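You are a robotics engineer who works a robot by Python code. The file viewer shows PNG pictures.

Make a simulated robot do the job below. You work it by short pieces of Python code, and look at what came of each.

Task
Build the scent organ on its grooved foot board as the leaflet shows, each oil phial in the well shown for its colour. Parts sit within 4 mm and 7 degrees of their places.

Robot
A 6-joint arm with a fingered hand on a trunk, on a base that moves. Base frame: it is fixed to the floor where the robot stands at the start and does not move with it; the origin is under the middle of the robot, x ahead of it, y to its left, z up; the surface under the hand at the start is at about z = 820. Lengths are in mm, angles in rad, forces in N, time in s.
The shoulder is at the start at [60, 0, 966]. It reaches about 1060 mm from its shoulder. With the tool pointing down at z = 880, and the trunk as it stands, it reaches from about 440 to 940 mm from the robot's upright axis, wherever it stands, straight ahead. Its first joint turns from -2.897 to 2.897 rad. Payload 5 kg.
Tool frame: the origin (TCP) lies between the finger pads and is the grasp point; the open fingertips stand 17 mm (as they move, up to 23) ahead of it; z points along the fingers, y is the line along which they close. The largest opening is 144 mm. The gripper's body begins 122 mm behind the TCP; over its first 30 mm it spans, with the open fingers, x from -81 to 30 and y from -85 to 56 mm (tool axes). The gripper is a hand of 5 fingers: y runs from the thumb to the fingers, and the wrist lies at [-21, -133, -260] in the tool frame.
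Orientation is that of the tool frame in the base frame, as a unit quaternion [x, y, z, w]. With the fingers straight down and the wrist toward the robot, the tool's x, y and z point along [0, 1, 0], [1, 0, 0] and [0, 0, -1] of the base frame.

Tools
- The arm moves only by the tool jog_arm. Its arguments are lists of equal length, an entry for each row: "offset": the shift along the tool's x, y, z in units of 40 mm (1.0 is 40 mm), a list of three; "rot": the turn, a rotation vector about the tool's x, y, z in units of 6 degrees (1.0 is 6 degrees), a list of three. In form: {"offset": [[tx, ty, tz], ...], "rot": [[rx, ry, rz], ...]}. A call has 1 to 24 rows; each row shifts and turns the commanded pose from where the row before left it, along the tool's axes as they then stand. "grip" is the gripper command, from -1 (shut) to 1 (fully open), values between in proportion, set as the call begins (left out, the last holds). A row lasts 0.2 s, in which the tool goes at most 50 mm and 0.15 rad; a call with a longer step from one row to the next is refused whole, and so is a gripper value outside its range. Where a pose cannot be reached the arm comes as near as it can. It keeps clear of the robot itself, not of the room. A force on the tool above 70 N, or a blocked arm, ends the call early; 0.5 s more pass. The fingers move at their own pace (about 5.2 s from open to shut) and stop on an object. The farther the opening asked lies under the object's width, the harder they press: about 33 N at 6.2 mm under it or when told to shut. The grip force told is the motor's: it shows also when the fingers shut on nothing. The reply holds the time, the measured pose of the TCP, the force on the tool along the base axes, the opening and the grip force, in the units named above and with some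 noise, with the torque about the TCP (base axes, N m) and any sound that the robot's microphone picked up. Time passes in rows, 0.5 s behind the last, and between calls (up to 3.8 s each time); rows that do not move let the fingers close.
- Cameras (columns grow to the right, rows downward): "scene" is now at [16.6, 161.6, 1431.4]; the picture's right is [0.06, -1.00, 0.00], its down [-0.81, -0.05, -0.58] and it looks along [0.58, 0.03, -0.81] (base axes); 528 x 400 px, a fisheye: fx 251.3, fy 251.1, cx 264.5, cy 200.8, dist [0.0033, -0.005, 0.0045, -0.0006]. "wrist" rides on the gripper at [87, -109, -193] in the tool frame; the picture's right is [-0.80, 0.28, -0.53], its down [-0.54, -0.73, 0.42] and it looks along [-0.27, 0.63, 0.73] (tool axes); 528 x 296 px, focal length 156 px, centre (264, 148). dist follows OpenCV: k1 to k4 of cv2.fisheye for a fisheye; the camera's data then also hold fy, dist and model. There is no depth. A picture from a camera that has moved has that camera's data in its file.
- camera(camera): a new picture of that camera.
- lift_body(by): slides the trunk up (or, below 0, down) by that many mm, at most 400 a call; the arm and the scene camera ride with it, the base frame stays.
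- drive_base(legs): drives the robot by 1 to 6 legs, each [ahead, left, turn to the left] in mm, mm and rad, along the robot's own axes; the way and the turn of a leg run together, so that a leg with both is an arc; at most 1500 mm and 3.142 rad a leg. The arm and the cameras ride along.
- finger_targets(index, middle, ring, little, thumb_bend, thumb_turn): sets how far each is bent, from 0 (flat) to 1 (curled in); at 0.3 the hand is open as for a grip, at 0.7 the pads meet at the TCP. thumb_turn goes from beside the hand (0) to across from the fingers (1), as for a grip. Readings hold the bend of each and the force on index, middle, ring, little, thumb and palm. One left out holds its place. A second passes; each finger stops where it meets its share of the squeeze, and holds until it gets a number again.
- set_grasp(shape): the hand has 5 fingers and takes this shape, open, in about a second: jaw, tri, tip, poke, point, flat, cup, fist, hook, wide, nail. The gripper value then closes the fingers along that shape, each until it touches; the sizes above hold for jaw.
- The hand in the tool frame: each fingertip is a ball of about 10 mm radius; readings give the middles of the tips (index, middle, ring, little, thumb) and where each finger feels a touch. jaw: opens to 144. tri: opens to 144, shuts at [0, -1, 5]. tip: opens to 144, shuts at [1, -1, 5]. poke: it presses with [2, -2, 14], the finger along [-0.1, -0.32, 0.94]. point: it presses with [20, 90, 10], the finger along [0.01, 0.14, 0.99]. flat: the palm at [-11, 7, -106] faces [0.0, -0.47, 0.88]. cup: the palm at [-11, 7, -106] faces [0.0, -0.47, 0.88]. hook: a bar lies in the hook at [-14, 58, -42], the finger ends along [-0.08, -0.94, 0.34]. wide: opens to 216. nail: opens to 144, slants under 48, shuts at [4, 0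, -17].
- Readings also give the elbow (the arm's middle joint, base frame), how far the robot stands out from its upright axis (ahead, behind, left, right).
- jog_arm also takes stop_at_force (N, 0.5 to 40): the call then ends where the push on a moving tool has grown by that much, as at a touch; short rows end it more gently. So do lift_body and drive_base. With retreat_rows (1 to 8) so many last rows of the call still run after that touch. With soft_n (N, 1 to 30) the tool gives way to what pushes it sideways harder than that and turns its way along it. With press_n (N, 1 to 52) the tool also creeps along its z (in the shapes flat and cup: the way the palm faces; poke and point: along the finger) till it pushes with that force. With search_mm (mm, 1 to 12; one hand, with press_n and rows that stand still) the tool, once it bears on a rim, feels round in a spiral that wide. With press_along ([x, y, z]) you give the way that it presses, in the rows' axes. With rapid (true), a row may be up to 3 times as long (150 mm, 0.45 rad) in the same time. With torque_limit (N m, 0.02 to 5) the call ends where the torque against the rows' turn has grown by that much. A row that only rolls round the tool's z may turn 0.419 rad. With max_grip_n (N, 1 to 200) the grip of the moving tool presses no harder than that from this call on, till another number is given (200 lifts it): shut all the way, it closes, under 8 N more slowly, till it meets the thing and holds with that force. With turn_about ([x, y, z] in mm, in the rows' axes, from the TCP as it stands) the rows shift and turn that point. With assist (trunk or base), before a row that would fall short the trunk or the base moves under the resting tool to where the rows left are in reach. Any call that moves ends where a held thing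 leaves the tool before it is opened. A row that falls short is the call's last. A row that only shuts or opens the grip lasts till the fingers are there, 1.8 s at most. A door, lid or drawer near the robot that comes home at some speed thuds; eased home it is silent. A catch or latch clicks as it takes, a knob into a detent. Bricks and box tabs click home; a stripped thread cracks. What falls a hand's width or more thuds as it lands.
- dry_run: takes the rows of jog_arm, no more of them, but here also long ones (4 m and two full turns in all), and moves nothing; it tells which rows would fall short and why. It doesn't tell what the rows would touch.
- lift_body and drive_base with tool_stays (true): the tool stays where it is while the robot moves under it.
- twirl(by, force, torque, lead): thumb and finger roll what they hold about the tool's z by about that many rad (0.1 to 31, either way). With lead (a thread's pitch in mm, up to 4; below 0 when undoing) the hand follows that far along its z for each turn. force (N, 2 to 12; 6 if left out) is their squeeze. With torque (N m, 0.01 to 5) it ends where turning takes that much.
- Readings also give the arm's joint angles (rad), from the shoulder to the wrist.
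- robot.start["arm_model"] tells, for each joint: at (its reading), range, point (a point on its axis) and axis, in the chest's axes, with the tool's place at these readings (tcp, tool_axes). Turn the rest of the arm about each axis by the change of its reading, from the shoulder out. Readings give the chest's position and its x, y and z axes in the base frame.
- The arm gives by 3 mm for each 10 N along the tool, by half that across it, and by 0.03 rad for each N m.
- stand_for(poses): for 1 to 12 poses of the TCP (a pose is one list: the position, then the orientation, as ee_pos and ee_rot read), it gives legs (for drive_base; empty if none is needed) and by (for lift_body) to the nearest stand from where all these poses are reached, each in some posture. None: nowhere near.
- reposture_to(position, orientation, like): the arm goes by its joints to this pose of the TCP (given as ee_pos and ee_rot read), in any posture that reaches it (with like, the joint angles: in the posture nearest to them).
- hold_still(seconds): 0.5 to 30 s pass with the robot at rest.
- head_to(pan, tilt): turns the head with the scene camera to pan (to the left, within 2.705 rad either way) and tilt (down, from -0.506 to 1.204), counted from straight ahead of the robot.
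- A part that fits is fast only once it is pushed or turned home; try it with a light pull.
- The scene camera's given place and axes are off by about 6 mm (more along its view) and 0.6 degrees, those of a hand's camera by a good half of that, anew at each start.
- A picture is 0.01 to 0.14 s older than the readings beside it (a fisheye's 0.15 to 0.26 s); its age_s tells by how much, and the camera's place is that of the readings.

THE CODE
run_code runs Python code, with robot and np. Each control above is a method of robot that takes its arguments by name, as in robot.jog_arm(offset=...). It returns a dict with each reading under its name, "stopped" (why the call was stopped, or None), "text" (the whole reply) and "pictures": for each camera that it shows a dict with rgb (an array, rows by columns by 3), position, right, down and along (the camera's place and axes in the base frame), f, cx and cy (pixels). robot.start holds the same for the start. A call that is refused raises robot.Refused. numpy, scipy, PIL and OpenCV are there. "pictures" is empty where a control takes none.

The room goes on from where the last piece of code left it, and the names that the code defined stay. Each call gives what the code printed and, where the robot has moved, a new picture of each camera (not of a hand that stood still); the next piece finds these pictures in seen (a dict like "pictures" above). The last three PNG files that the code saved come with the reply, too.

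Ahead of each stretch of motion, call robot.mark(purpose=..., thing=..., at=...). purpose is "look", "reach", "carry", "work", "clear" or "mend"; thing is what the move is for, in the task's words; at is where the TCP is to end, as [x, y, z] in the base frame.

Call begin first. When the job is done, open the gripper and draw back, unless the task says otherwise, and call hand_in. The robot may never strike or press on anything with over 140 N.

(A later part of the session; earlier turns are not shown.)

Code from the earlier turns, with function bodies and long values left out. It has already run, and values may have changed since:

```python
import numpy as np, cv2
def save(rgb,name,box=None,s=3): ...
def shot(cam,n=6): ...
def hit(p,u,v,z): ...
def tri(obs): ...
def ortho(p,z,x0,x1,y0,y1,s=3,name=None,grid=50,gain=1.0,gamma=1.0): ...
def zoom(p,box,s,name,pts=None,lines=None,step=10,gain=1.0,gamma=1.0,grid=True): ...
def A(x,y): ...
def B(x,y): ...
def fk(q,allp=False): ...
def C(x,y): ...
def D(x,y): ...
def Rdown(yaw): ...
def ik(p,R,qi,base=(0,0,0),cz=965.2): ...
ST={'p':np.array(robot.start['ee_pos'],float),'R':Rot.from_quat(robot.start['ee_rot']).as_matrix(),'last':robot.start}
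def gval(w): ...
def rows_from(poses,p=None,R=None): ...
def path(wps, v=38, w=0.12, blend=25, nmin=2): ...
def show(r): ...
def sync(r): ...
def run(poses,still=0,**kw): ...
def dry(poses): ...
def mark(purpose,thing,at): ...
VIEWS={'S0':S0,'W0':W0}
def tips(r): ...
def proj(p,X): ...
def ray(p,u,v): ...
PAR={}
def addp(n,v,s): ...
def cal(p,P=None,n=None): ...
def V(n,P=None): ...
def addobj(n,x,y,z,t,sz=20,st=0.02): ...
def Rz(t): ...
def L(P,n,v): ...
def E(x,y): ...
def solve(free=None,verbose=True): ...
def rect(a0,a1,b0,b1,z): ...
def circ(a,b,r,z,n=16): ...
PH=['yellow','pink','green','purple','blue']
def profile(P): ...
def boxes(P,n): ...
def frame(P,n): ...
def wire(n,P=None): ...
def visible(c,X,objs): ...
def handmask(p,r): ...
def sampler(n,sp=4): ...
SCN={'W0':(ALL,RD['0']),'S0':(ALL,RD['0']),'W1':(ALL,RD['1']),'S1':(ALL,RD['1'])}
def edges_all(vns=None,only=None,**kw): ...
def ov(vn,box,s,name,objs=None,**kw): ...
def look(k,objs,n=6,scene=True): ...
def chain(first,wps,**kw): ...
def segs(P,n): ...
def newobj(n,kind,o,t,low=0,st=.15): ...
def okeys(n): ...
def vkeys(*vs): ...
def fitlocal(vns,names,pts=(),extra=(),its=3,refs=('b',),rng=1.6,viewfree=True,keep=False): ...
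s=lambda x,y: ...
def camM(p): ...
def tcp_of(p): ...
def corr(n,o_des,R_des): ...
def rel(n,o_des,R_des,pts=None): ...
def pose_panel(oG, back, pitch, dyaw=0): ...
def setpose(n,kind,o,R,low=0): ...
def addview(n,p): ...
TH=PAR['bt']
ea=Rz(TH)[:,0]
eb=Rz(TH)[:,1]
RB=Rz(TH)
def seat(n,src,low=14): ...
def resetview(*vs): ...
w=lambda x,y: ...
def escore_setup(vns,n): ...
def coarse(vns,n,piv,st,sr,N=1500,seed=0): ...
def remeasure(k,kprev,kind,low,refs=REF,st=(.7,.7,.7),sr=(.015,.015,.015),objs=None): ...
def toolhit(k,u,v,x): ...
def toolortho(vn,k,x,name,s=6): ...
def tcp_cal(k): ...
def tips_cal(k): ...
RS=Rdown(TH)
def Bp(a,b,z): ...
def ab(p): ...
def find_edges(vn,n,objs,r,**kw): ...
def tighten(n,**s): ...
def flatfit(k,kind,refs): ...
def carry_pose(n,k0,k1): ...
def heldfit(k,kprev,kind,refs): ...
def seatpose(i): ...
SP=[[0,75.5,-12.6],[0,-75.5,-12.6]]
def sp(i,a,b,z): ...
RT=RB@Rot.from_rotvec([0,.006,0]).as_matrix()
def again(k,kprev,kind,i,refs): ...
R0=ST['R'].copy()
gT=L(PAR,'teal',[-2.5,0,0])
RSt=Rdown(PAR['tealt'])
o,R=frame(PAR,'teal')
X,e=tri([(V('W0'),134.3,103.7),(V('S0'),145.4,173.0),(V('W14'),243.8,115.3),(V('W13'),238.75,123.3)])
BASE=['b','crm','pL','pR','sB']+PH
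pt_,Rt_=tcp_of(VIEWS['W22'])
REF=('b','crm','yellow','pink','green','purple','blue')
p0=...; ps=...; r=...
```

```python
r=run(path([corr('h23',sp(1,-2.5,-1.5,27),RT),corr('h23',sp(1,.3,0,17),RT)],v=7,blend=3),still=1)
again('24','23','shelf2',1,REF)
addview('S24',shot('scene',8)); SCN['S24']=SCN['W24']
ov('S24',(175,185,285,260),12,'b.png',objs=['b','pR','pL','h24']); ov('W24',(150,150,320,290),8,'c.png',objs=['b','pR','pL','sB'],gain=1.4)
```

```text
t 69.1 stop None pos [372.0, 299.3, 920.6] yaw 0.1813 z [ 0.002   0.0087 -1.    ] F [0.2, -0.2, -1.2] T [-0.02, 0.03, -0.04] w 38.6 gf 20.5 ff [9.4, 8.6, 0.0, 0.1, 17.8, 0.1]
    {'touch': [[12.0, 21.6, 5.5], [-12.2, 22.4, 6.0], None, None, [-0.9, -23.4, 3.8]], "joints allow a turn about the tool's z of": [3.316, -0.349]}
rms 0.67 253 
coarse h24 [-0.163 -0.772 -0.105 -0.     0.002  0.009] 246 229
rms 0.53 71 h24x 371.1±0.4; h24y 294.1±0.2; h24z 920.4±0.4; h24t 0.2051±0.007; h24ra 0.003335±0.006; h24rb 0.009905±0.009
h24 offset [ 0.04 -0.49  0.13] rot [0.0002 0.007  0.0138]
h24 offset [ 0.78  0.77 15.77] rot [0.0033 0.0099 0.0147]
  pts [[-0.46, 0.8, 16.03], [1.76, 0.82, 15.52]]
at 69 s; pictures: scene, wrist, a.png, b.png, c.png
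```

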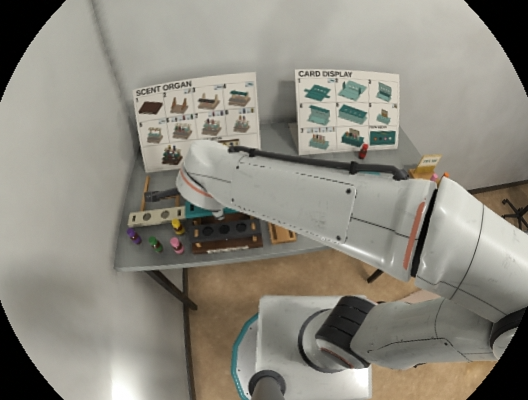

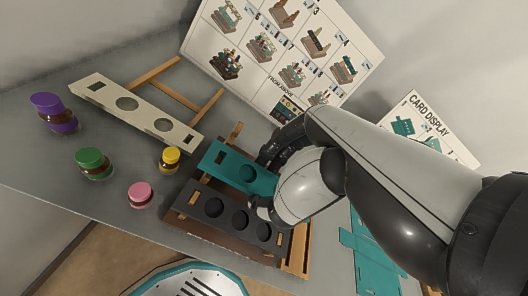

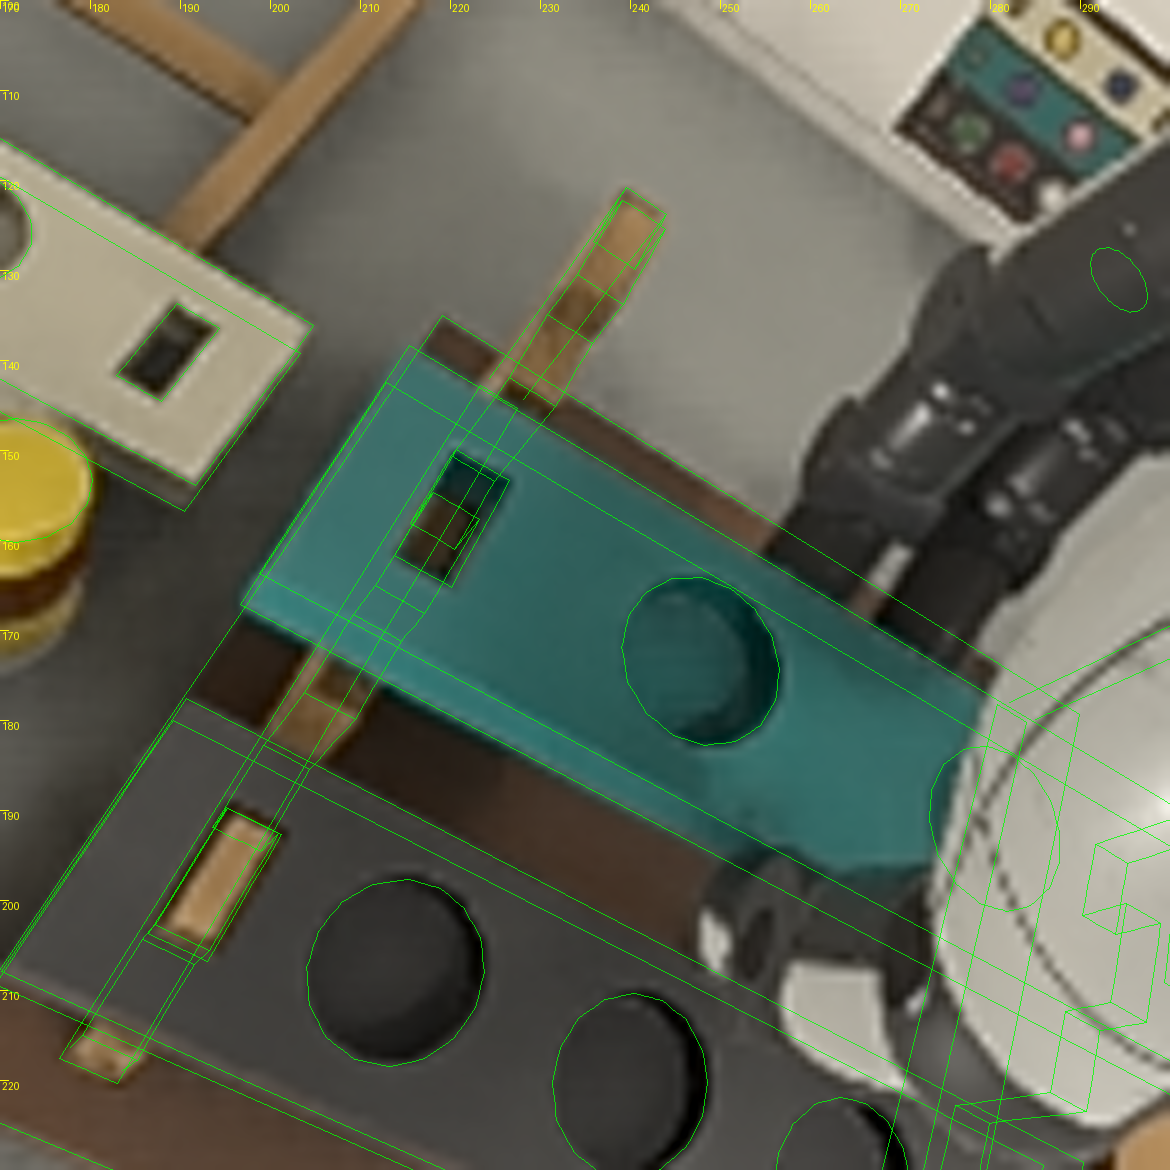

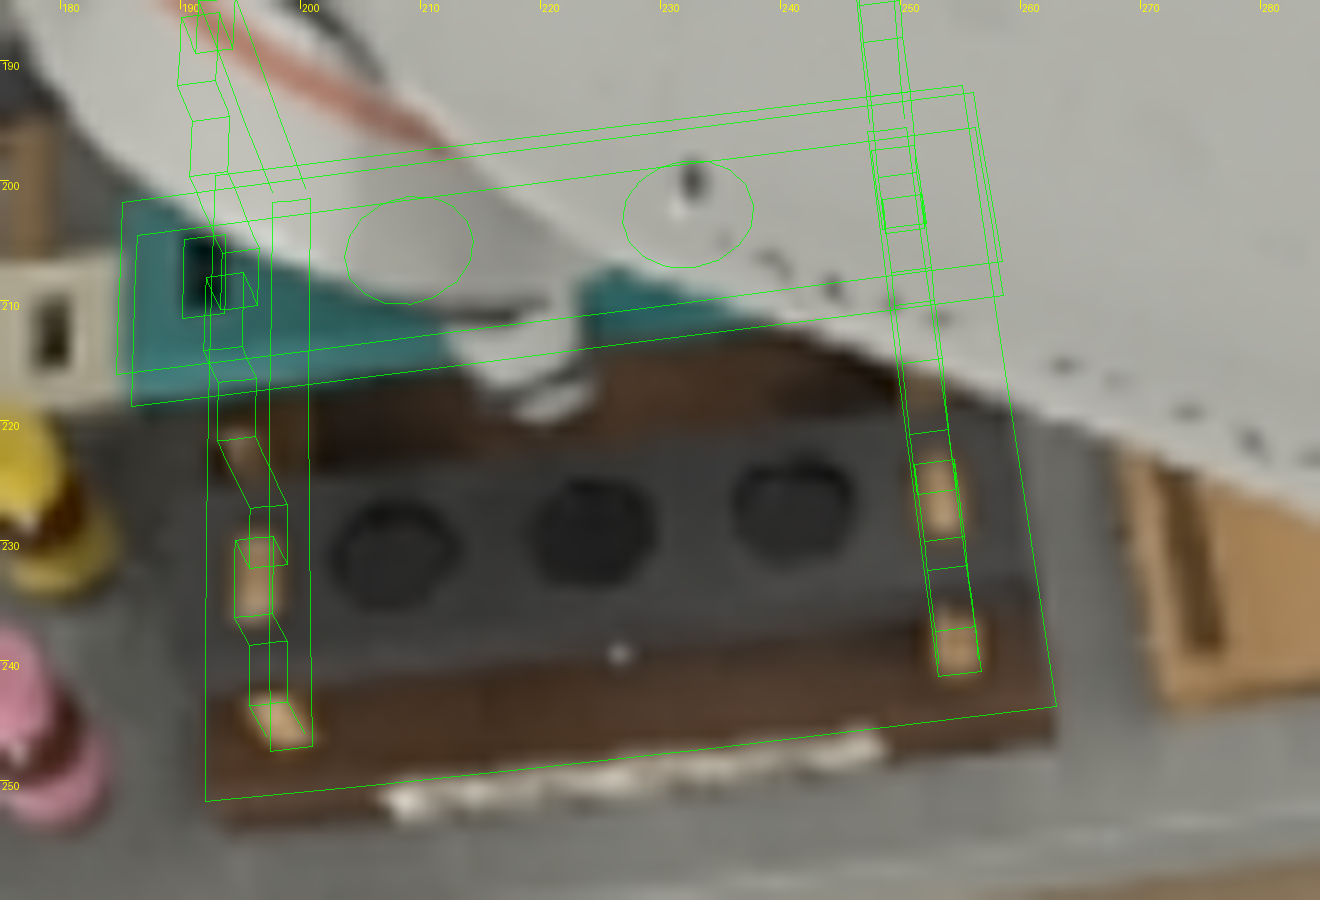

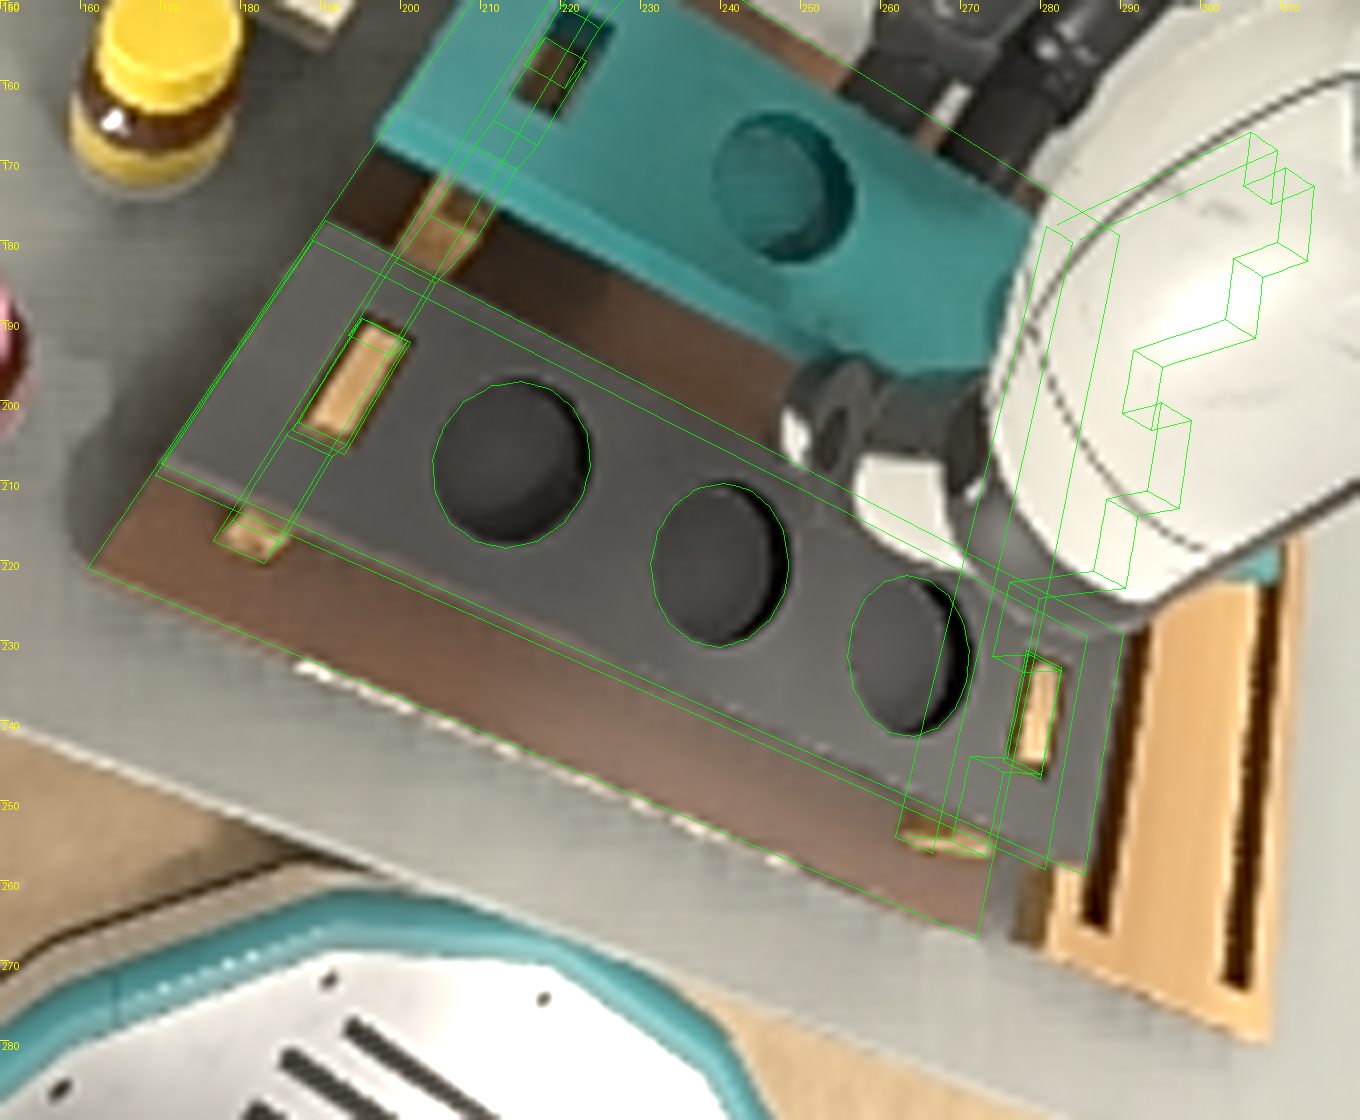

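```python
p0=ST['p']-ea*.4-eb*.7; R1=Rz(-.010)@ST['R']
r=run([(p0-[0,0,h],R1) for h in (0.3,2,4,6,9,12,15,17,19,21)],stop_at_force=3.5)
again('25','24','shelf2',1,REF)
```

```text
t 71.6 stop stopped in row 10: the force on the tool changed by as much as was asked; the commanded pose now lies on the row's line, as far along as the tool got pos [372.3, 296.8, 905.1] yaw 0.1728 z [ 0.0036  0.0074 -1.    ] F [-0.2, 0.6, 0.0] T [-0.03, 0.01, 0.02] w 38.4 gf 20.1 ff [9.4, 8.7, 0.0, 0.1, 18.2, 0.0]
    {'touch': [[12.2, 21.5, 5.3], [-11.2, 20.8, 6.0], None, None, [0.1, -23.2, 3.2]], "joints allow a turn about the tool's z of": [3.316, -0.349], 'stopped in row 10': "the force on the tool changed by as much as was asked; the commanded pose now lies on the row's line, as far along as the tool got"}
rms 0.63 255 
coarse h25 [-0.083  0.855 -0.019  0.003 -0.006 -0.001] 229 220
rms 0.62 65 h25x 371.5±0.4; h25y 293.9±0.2; h25z 905.8±0.4; h25t 0.1908±0.007; h25ra 0.0006894±0.006; h25rb 0.01745±0.009
h25 offset [0.03 0.46 0.04] rot [-0.0014  0.0085 -0.0054]
h25 offset [1.14 0.48 1.09] rot [0.0007 0.0175 0.0003]
  pts [[0.89, 0.49, 1.14], [0.94, 0.49, 1.04]]
at 72 s; pictures: scene, wrist, a.png, b.png
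```

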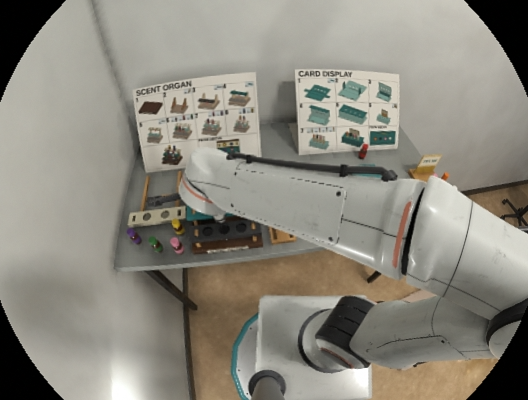

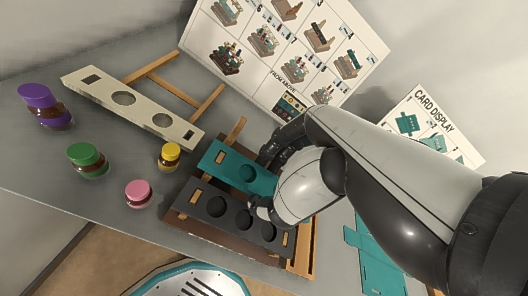

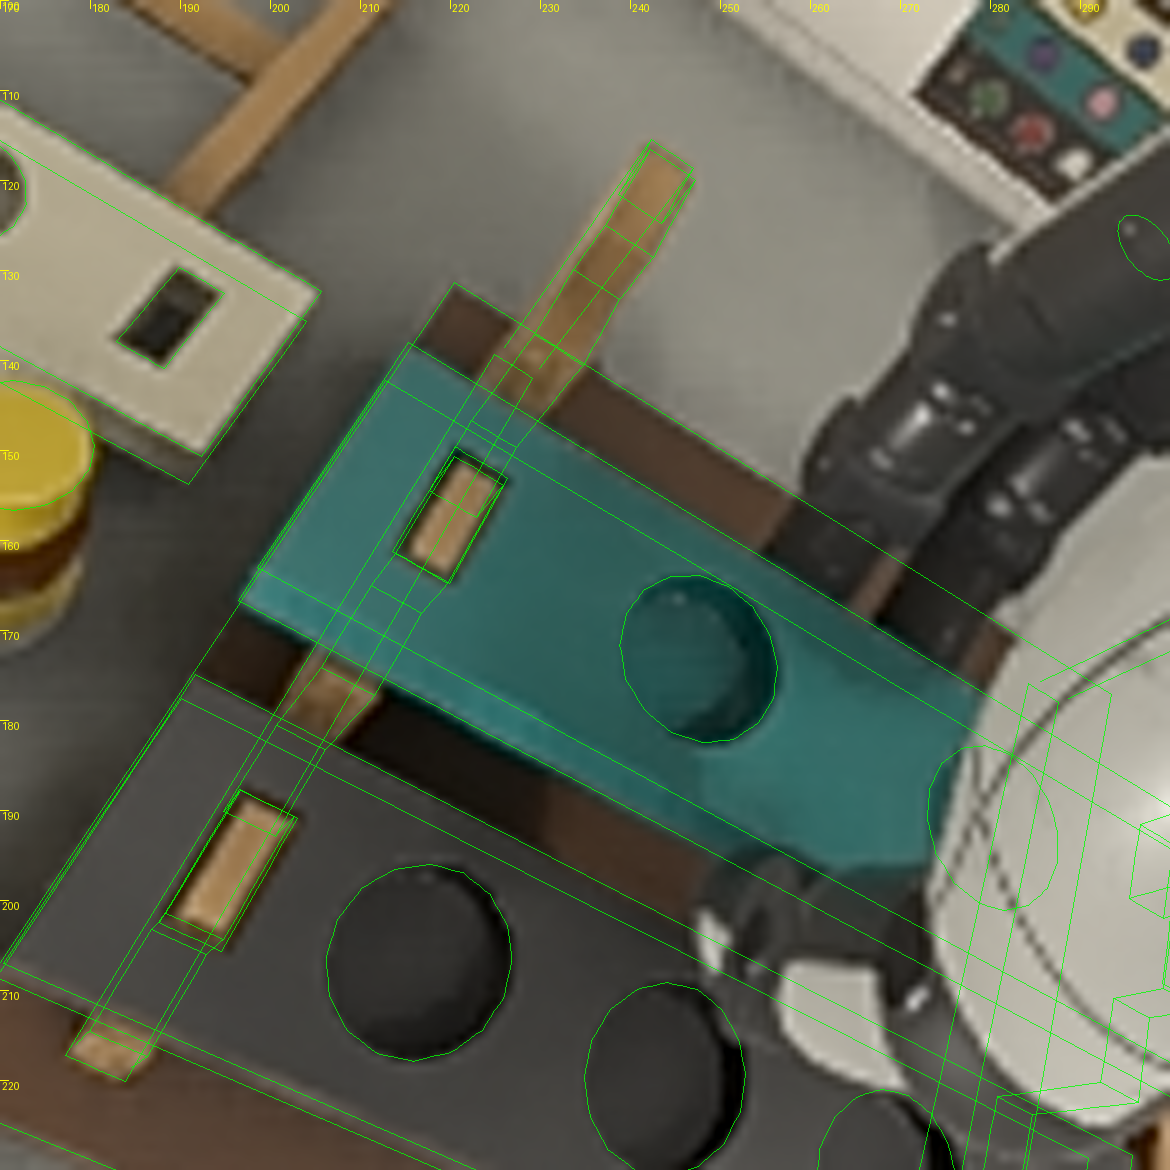

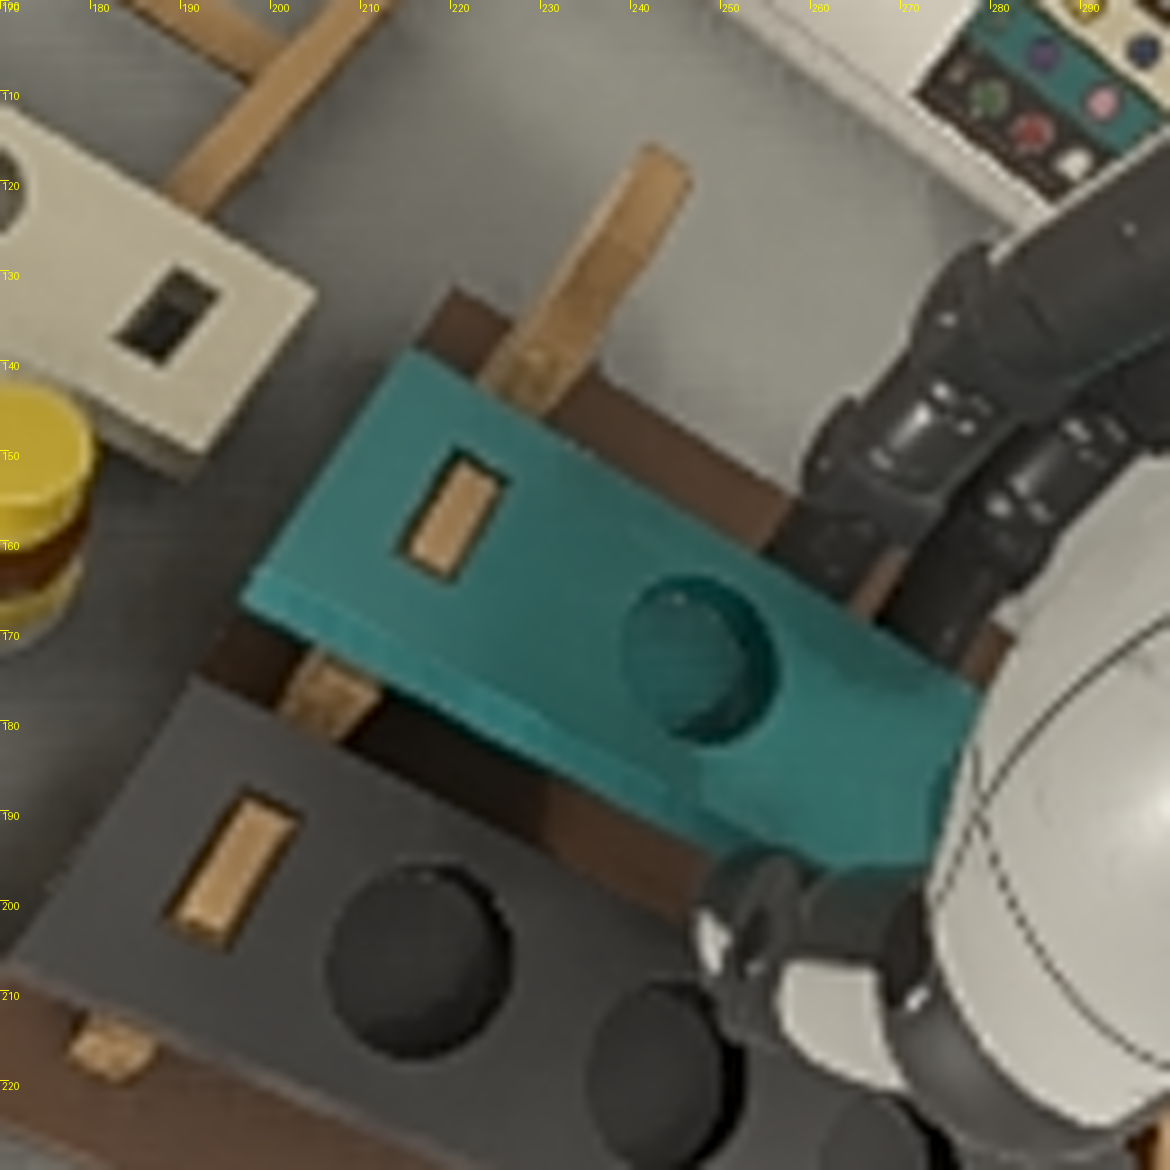

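```python
p0=ST['p'].copy(); R0=ST['R'].copy()
mark('clear','teal shelf',p0+[0,0,60])
r=run([],still=1,grip=gval(58))
gC=L(PAR,'crm',[1.5,0,-.7]); RSc=Rdown(PAR['crmt'])
ps=chain([(p0+[0,0,h],R0) for h in (7,20)],[(np.r_[p0[:2],970],RS),(np.r_[gC[:2],965],RSc),(gC+[0,0,14],RSc)],v=38,blend=35)+[(gC+[0,0,h],RSc) for h in (7,2,0)]
print([tuple(ab(p).round().tolist()) for p,_ in ps])
mark('reach','cream shelf',gC)
r=run(ps); print(r['fingertips'])
setpose('sT','shelf2',seatpose(1),RB); BASE=['b','crm','pL','pR','sB','sT']+PH
look('26',BASE)
fitlocal(['W26'],[],refs=REF,its=3,rng=2)
o,R=frame(PAR,'crm'); print(((tips(r)-o)@R)[[0,1,4]].round(1),((tips_cal('26')-o)@R).round(1))
ov('W26',(60,80,360,296),5,'a.png',pts=tips_cal('26'),gain=1.2); save(VIEWS['S26']['rgb'],'b.png',(110,170,300,270),8)
```

```text
t 73.3 stop None pos [372.5, 296.4, 904.9] yaw 0.1728 z [ 0.0049  0.0089 -0.9999] F [-0.3, 0.1, 0.0] T [-0.01, -0.04, 0.01] w 57.5 gf 0.1 ff [0.0, 0.0, 0.0, 0.1, 0.0, 0.0]
    {'mean force': [-0.08, -0.09, 0.51], "joints allow a turn about the tool's z of": [3.316, -0.349]}
[(2.0, 3.0, 912.0), (2.0, 3.0, 925.0), (2.0, 3.0, 939.0), (3.0, 8.0, 963.0), (9.0, 36.0, 969.0), (15.0, 71.0, 968.0), (22.0, 106.0, 968.0), (29.0, 141.0, 967.0), (36.0, 176.0, 966.0), (41.0, 203.0, 956.0), (42.0, 211.0, 928.0), (42.0, 211.0, 893.0), (42.0, 211.0, 869.0), (42.0, 211.0, 857.0), (42.0, 211.0, 850.0), (42.0, 211.0, 845.0), (42.0, 211.0, 843.0)]
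t 77.1 stop None pos [373.1, 508.4, 842.2] yaw 0.1954 z [-0.0013 -0.0015 -1.    ] F [-0.2, -0.4, -0.1] T [0.0, -0.02, -0.02] w 57.5 gf 0.0 ff [0.0, 0.1, 0.1, 0.1, 0.0, 0.1]
    {"joints allow a turn about the tool's z of": [3.142, -0.524]}
[[13.1, 38.4, 6.2], [-12.0, 39.6, 5.7], [-35.2, -9.8, -78.4], [-52.1, -11.5, -88.2], [0.4, -41.9, 3.5]]
rms 0.73 137 
[[ 40.6  12.8  -7.9]
 [ 41.6 -12.3  -7.4]
 [-39.8   0.7  -5. ]] [[ 40.8  13.5  -8.3]
 [ 41.8 -11.6  -7.8]
 [-39.6   1.2  -5.2]]
at 77 s; pictures: scene, wrist, a.png, b.png
```

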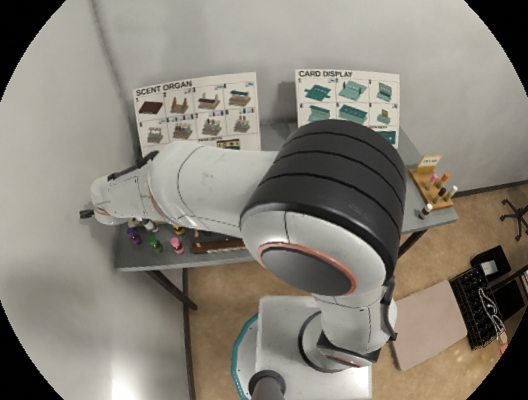

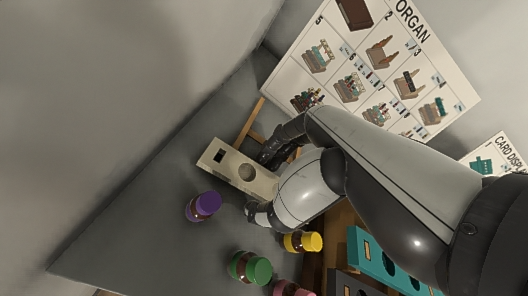

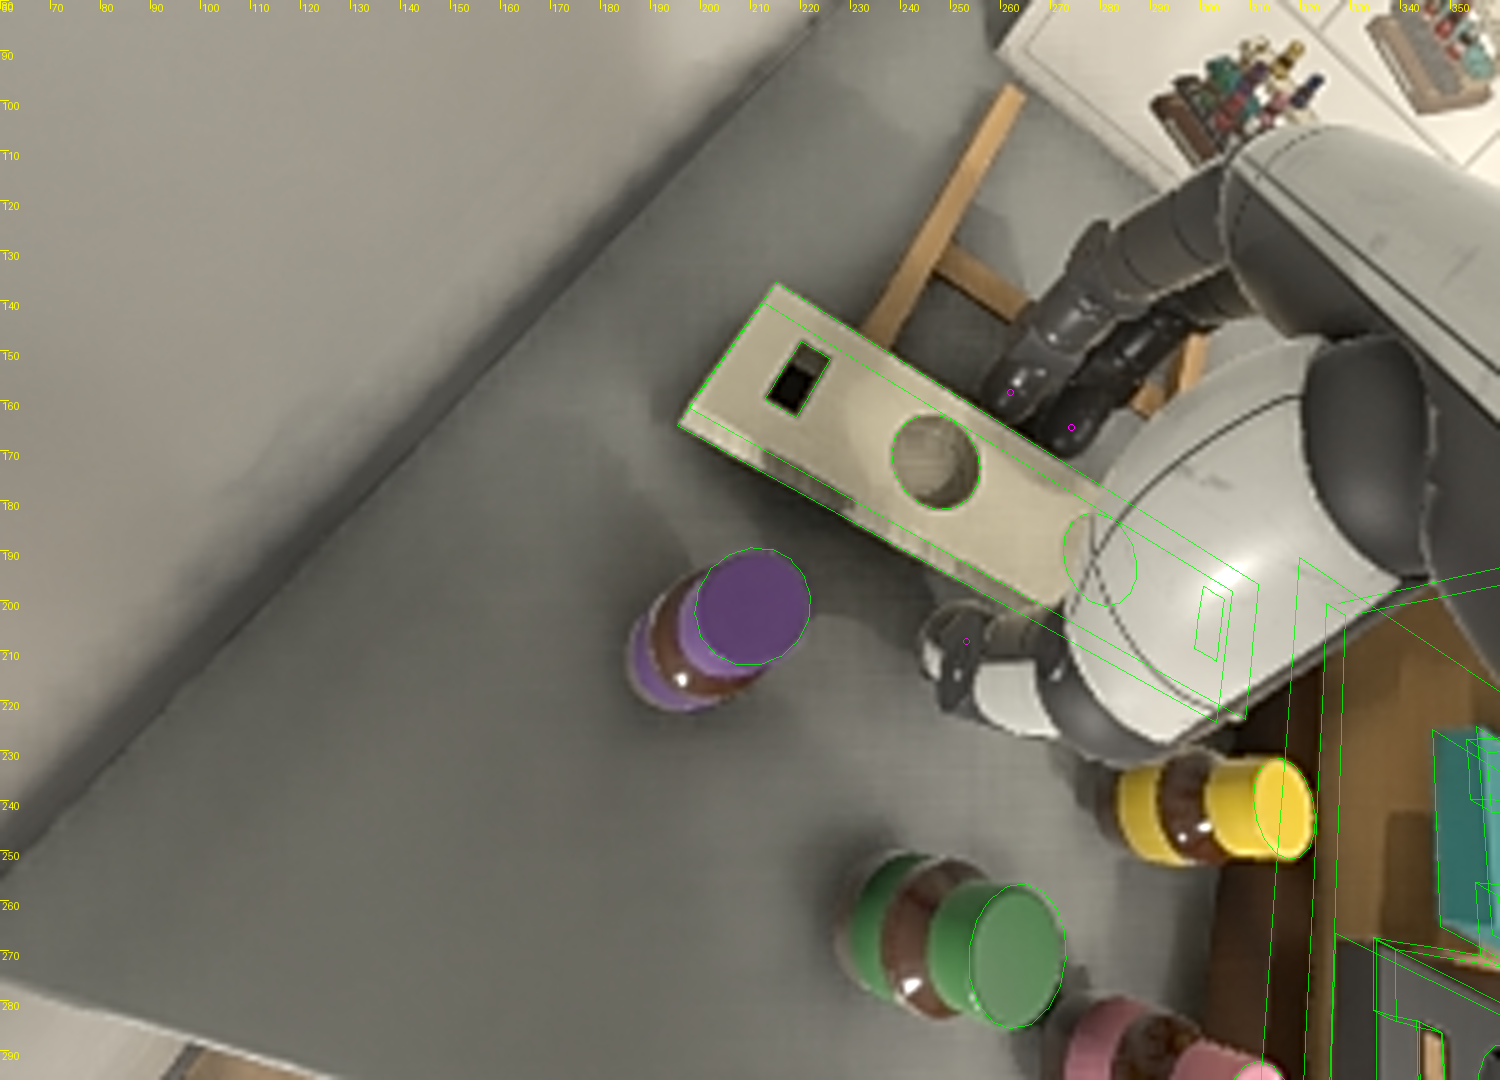

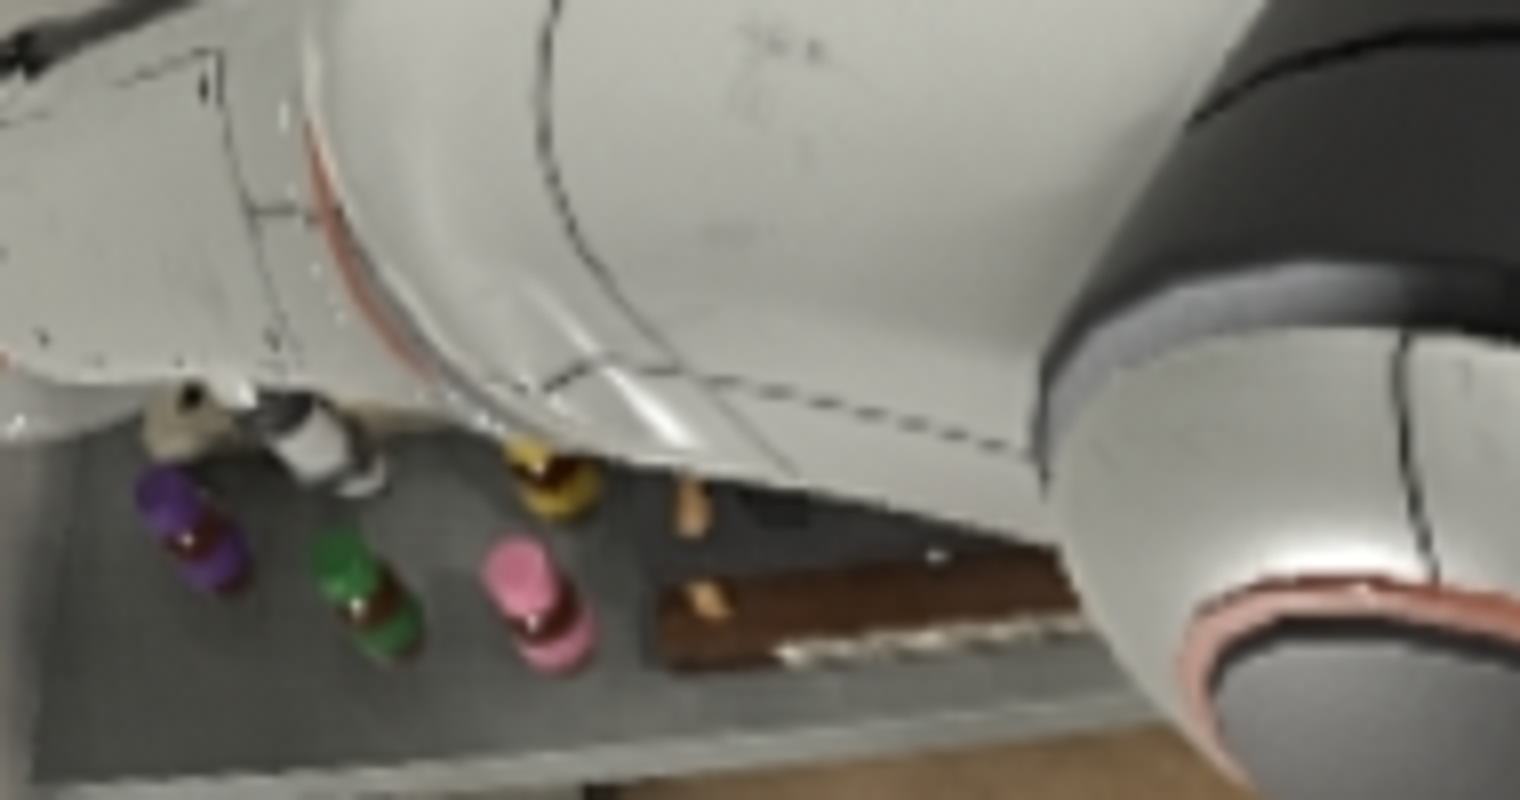

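```python
r=run([],still=3,grip=-1,max_grip_n=20); print(r['fingertips'])
BASE=['b','pL','pR','sB','sT']+PH
REF=('b','sB','yellow','pink','green','purple','blue')
look('27',BASE+['h27'],scene=False)
setpose('h27','shelf2',o,R); fitlocal(['W27'],[],refs=REF,its=2)
coarse(['W27'],'h27',o,[1.2,1,.1],[.001,.003,.02],N=400); flatfit('27','shelf2',REF)
if 35<r['width']<43 and r['grip_force']>17:
    p0=ST['p'].copy()
    ps=chain([(p0+[0,0,h],ST['R']) for h in (5,14)],[(np.r_[p0[:2],978],RS),(Bp(51,4,978),RS),(Bp(51,1,954),Rdown(TH-.008))],v=36,blend=22)
    print([tuple(ab(p).round().tolist()) for p,_ in ps])
    mark('carry','cream shelf',Bp(50,0,934)); r=run(ps); print(r['fingertips'])
    again('28','27','shelf2',2,REF+('pL',))
    addview('S28',shot('scene',8)); SCN['S28']=SCN['W28']
    ov('S28',(175,165,285,260),11,'b.png',objs=['b','pR','pL','h28']); ov('W28',(120,150,320,296),7,'c.png',objs=['b','pR','pL','sB','sT'],gain=1.3)
```

```text
t 79.0 stop None pos [373.1, 508.4, 842.4] yaw 0.1954 z [-2.8e-03 -3.0e-04 -1.0e+00] F [0.0, -0.3, -0.4] T [-0.01, -0.04, -0.01] w 38.6 gf 19.6 ff [9.8, 8.2, 0.0, 0.1, 18.1, 0.0]
    {'mean force': [0.18, 0.08, 0.1], 'touch': [[11.5, 20.1, 5.6], [-12.4, 20.6, 5.5], None, None, [0.5, -23.8, 3.2]], "joints allow a turn about the tool's z of": [3.142, -0.524]}
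[[11.9, 27.2, 6.5], [-13.7, 27.9, 5.0], [-34.8, -9.5, -90.2], [-52.3, -8.8, -98.8], [-0.2, -31.9, 3.6]]
rms 0.87 97 
coarse h27 [0.148 0.408 0.181 0.001 0.003 0.009] 359 354
rms 0.69 164 h27x 370.9±0.4; h27y 508.3±0.3; h27z 843.8±0.1; h27t 0.2075±0.005; h27ra -3.688e-05±0.001; h27rb 0.0008938±0.003
[(42.0, 211.0, 848.0), (42.0, 211.0, 857.0), (42.0, 211.0, 871.0), (42.0, 211.0, 898.0), (42.0, 211.0, 933.0), (42.0, 209.0, 966.0), (43.0, 187.0, 978.0), (45.0, 152.0, 978.0), (46.0, 118.0, 978.0), (48.0, 83.0, 978.0), (49.0, 49.0, 978.0), (51.0, 14.0, 978.0), (51.0, 2.0, 965.0), (51.0, 1.0, 954.0)]
t 82.2 stop None pos [421.0, 306.2, 953.3] yaw 0.1813 z [-0.0031  0.0026 -1.    ] F [-0.5, -0.2, -0.5] T [-0.01, 0.01, -0.01] w 38.4 gf 19.4 ff [9.9, 8.2, 0.1, 0.1, 18.0, 0.0]
    {'touch': [[10.9, 20.5, 6.3], [-12.0, 19.8, 4.9], None, None, [0.4, -24.4, 4.1]], "joints allow a turn about the tool's z of": [3.491, -0.349]}
[[11.9, 27.2, 6.5], [-13.7, 27.9, 5.0], [-34.8, -5.5, -92.7], [-51.8, -6.6, -101.4], [-0.2, -31.9, 3.6]]
rms 0.99 282 
coarse h28 [ 0.455  0.142  0.11  -0.002  0.005  0.015] 363 354
rms 0.56 70 h28x 418.7±0.3; h28y 304.8±0.1; h28z 955.2±0.4; h28t 0.1946±0.006; h28ra -0.004387±0.006; h28rb 0.01815±0.009
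h28 offset [ 0.02  0.11 -0.06] rot [-0.0032  0.0147  0.0035]
h28 offset [-0.5   2.27 20.42] rot [-0.0044  0.0181  0.0041]
  pts [[-1.05, 2.21, 20.09], [-0.42, 2.21, 20.75]]
at 82 s; pictures: scene, wrist, a.png, b.png, c.png
```

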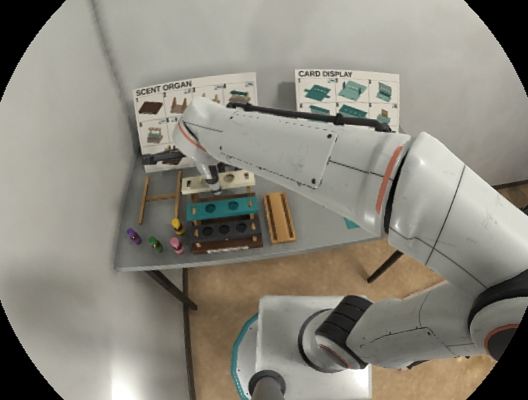

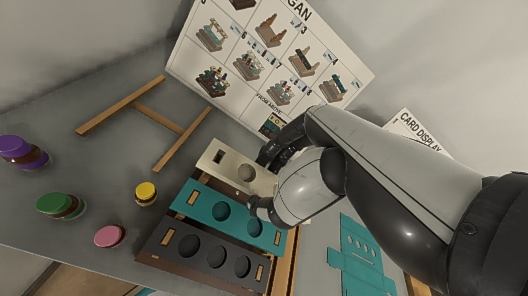

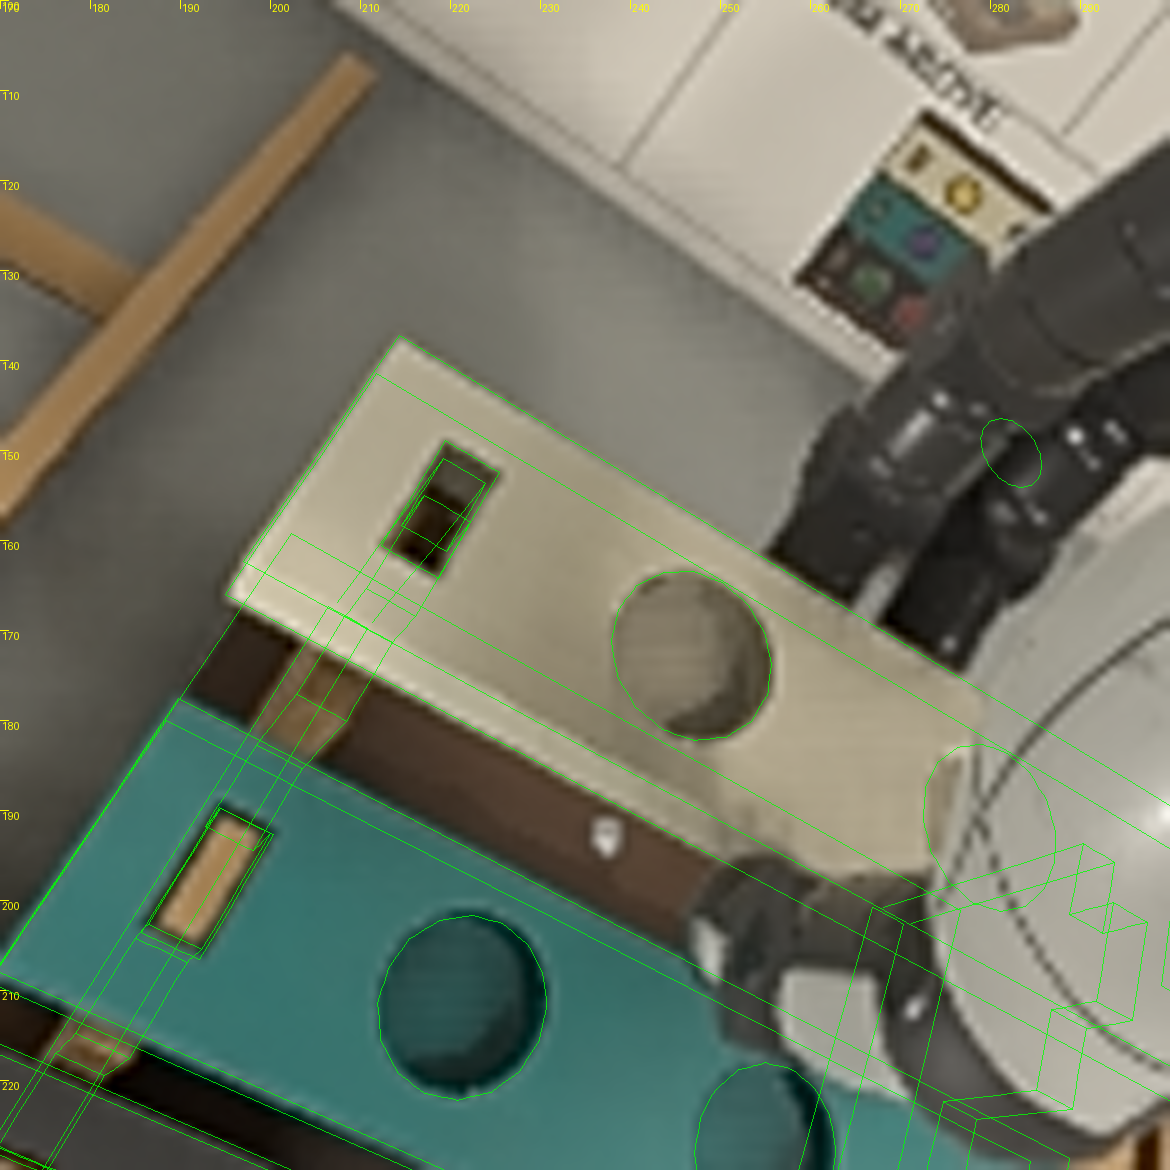

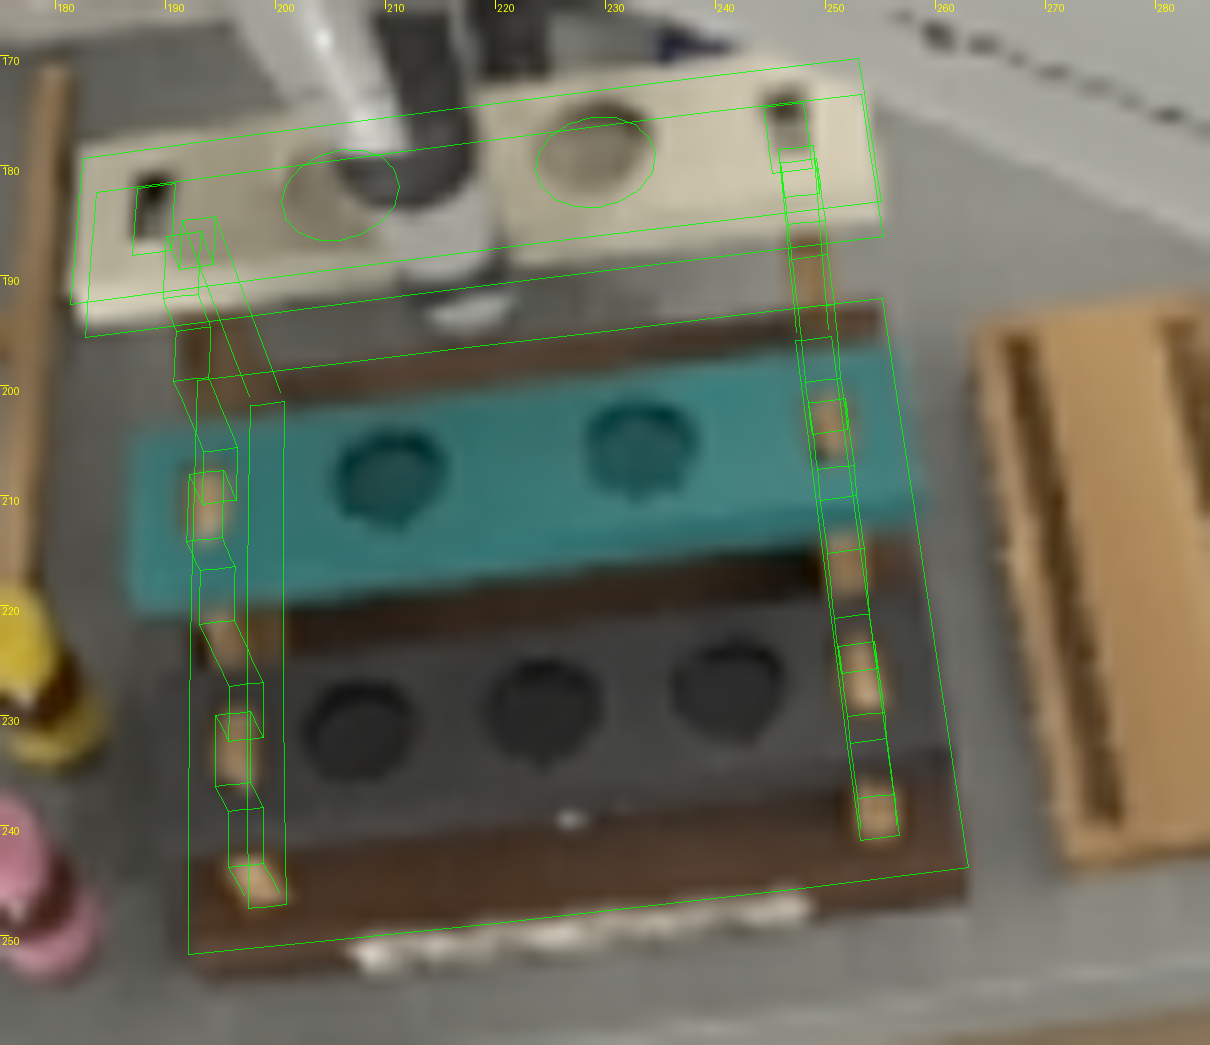

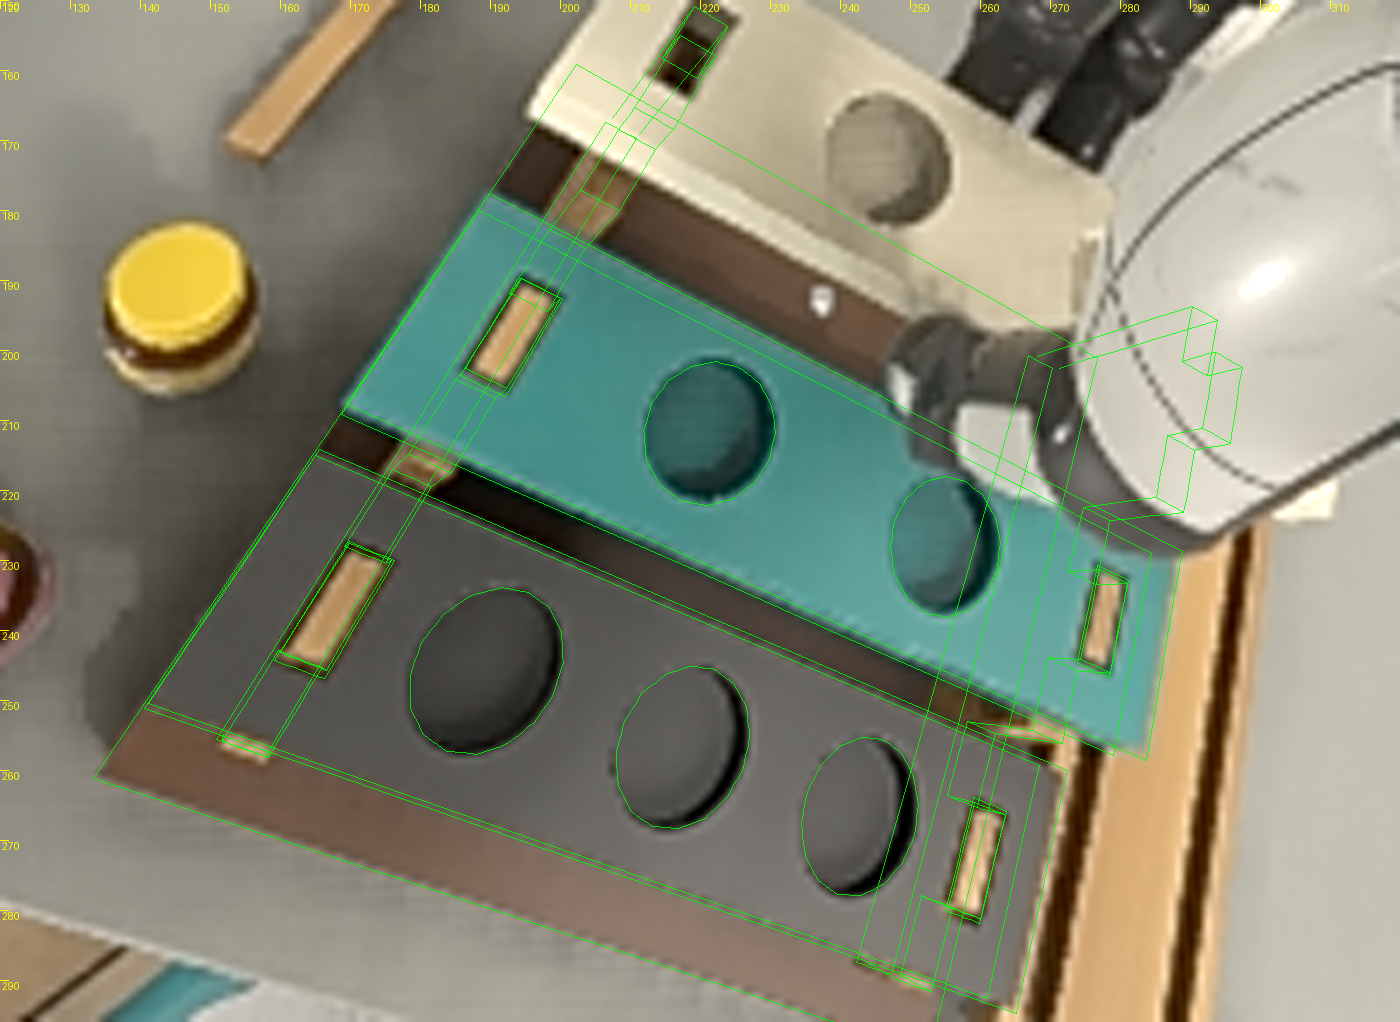

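```python
print({k:round(float(PAR[k]),4) for k in vkeys('W28')})
c=robot.camera(camera='scene'); print(c['text'],c['taken'])
a=shot('scene',8); b=shot('wrist',6)
print(np.abs(a['rgb']-VIEWS['S28']['rgb'])[170:195,180:255].mean(),np.abs(a['rgb']-VIEWS['S28']['rgb'])[200:250,180:255].mean(),b['position'],VIEWS['W28']['position'])
addview('S28',a); addview('W28',b)
tighten('sB',x=.8,y=.6,z=.3,t=.005,ra=.001,rb=.001); tighten('sT',x=.8,y=.8,z=.3,t=.005,ra=.001,rb=.001)
fitlocal(['W28','S28'],['sB','sT'],refs=REF+('pL',),its=4,rng=2.2)
print({k:round(float(PAR[k]),4) for k in vkeys('W28','S28')})
rel('sB',seatpose(0),RB,SP); rel('sT',seatpose(1),RB,SP)
setpose('h28','shelf2',*carry_pose('h27','27','28')); tighten('h28',z=1,ra=.01,rb=.01)
fitlocal(['W28','S28'],['h28'],refs=(),viewfree=False,rng=2); rel('h28',seatpose(2),RB,SP)
ov('W28',(170,100,300,230),9,'a.png'); ov('S28',(175,165,285,260),11,'b.png',objs=['b','sB','sT','h28'])
```

```text
{'W28_tx': 0.6823, 'W28_ty': -0.6475, 'W28_tz': 0.004, 'W28_rx': 0.002, 'W28_ry': -0.0034, 'W28_rz': 0.0006}
taken 
0.30862222222222224 0.3029222222222222 [ 297.2  372.3 1145.8] [ 297.2  372.3 1145.8]
rms 0.8 728 sBx 321.2±0.1; sBy 283.8±0.1; sBz 875.3±0.2; sBt 0.1893±0.002; sBra -0.0008226±0.001; sBrb 7.668e-06±0.001; sTx 371.2±0.2; sTy 293.7±0.2; sTz 904.7±0.2; sTt 0.1912±0.003; sTra 3.16e-05±0.001; sTrb -7.499e-06±0.001
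{'W28_tx': 0.7867, 'W28_ty': -0.8925, 'W28_tz': -0.393, 'W28_rx': 0.002, 'W28_ry': -0.0029, 'W28_rz': -0.0001, 'S28_tx': -0.0619, 'S28_ty': 0.2274, 'S28_tz': 0.0189, 'S28_rx': -0.0008, 'S28_ry': -0.0002, 'S28_rz': 0.0001}
sB offset [-0.18  0.05  0.73] rot [-0.0008  0.     -0.0011]
  pts [[-0.1, 0.04, 0.67], [-0.27, 0.04, 0.8]]
sT offset [0.81 0.32 0.07] rot [ 0.     -0.      0.0007]
  pts [[0.76, 0.32, 0.07], [0.87, 0.32, 0.07]]
rms 0.74 112 h28x 418.1±0.4; h28y 304.9±0.1; h28z 957.1±0.6; h28t 0.1973±0.007; h28ra 0.00527±0.008; h28rb 0.02735±0.008
h28 offset [-1.05  2.43 22.34] rot [0.0052 0.0274 0.0068]
  pts [[-1.91, 2.49, 22.75], [-0.89, 2.49, 21.95]]
at 82 s; pictures: a.png, b.png
```

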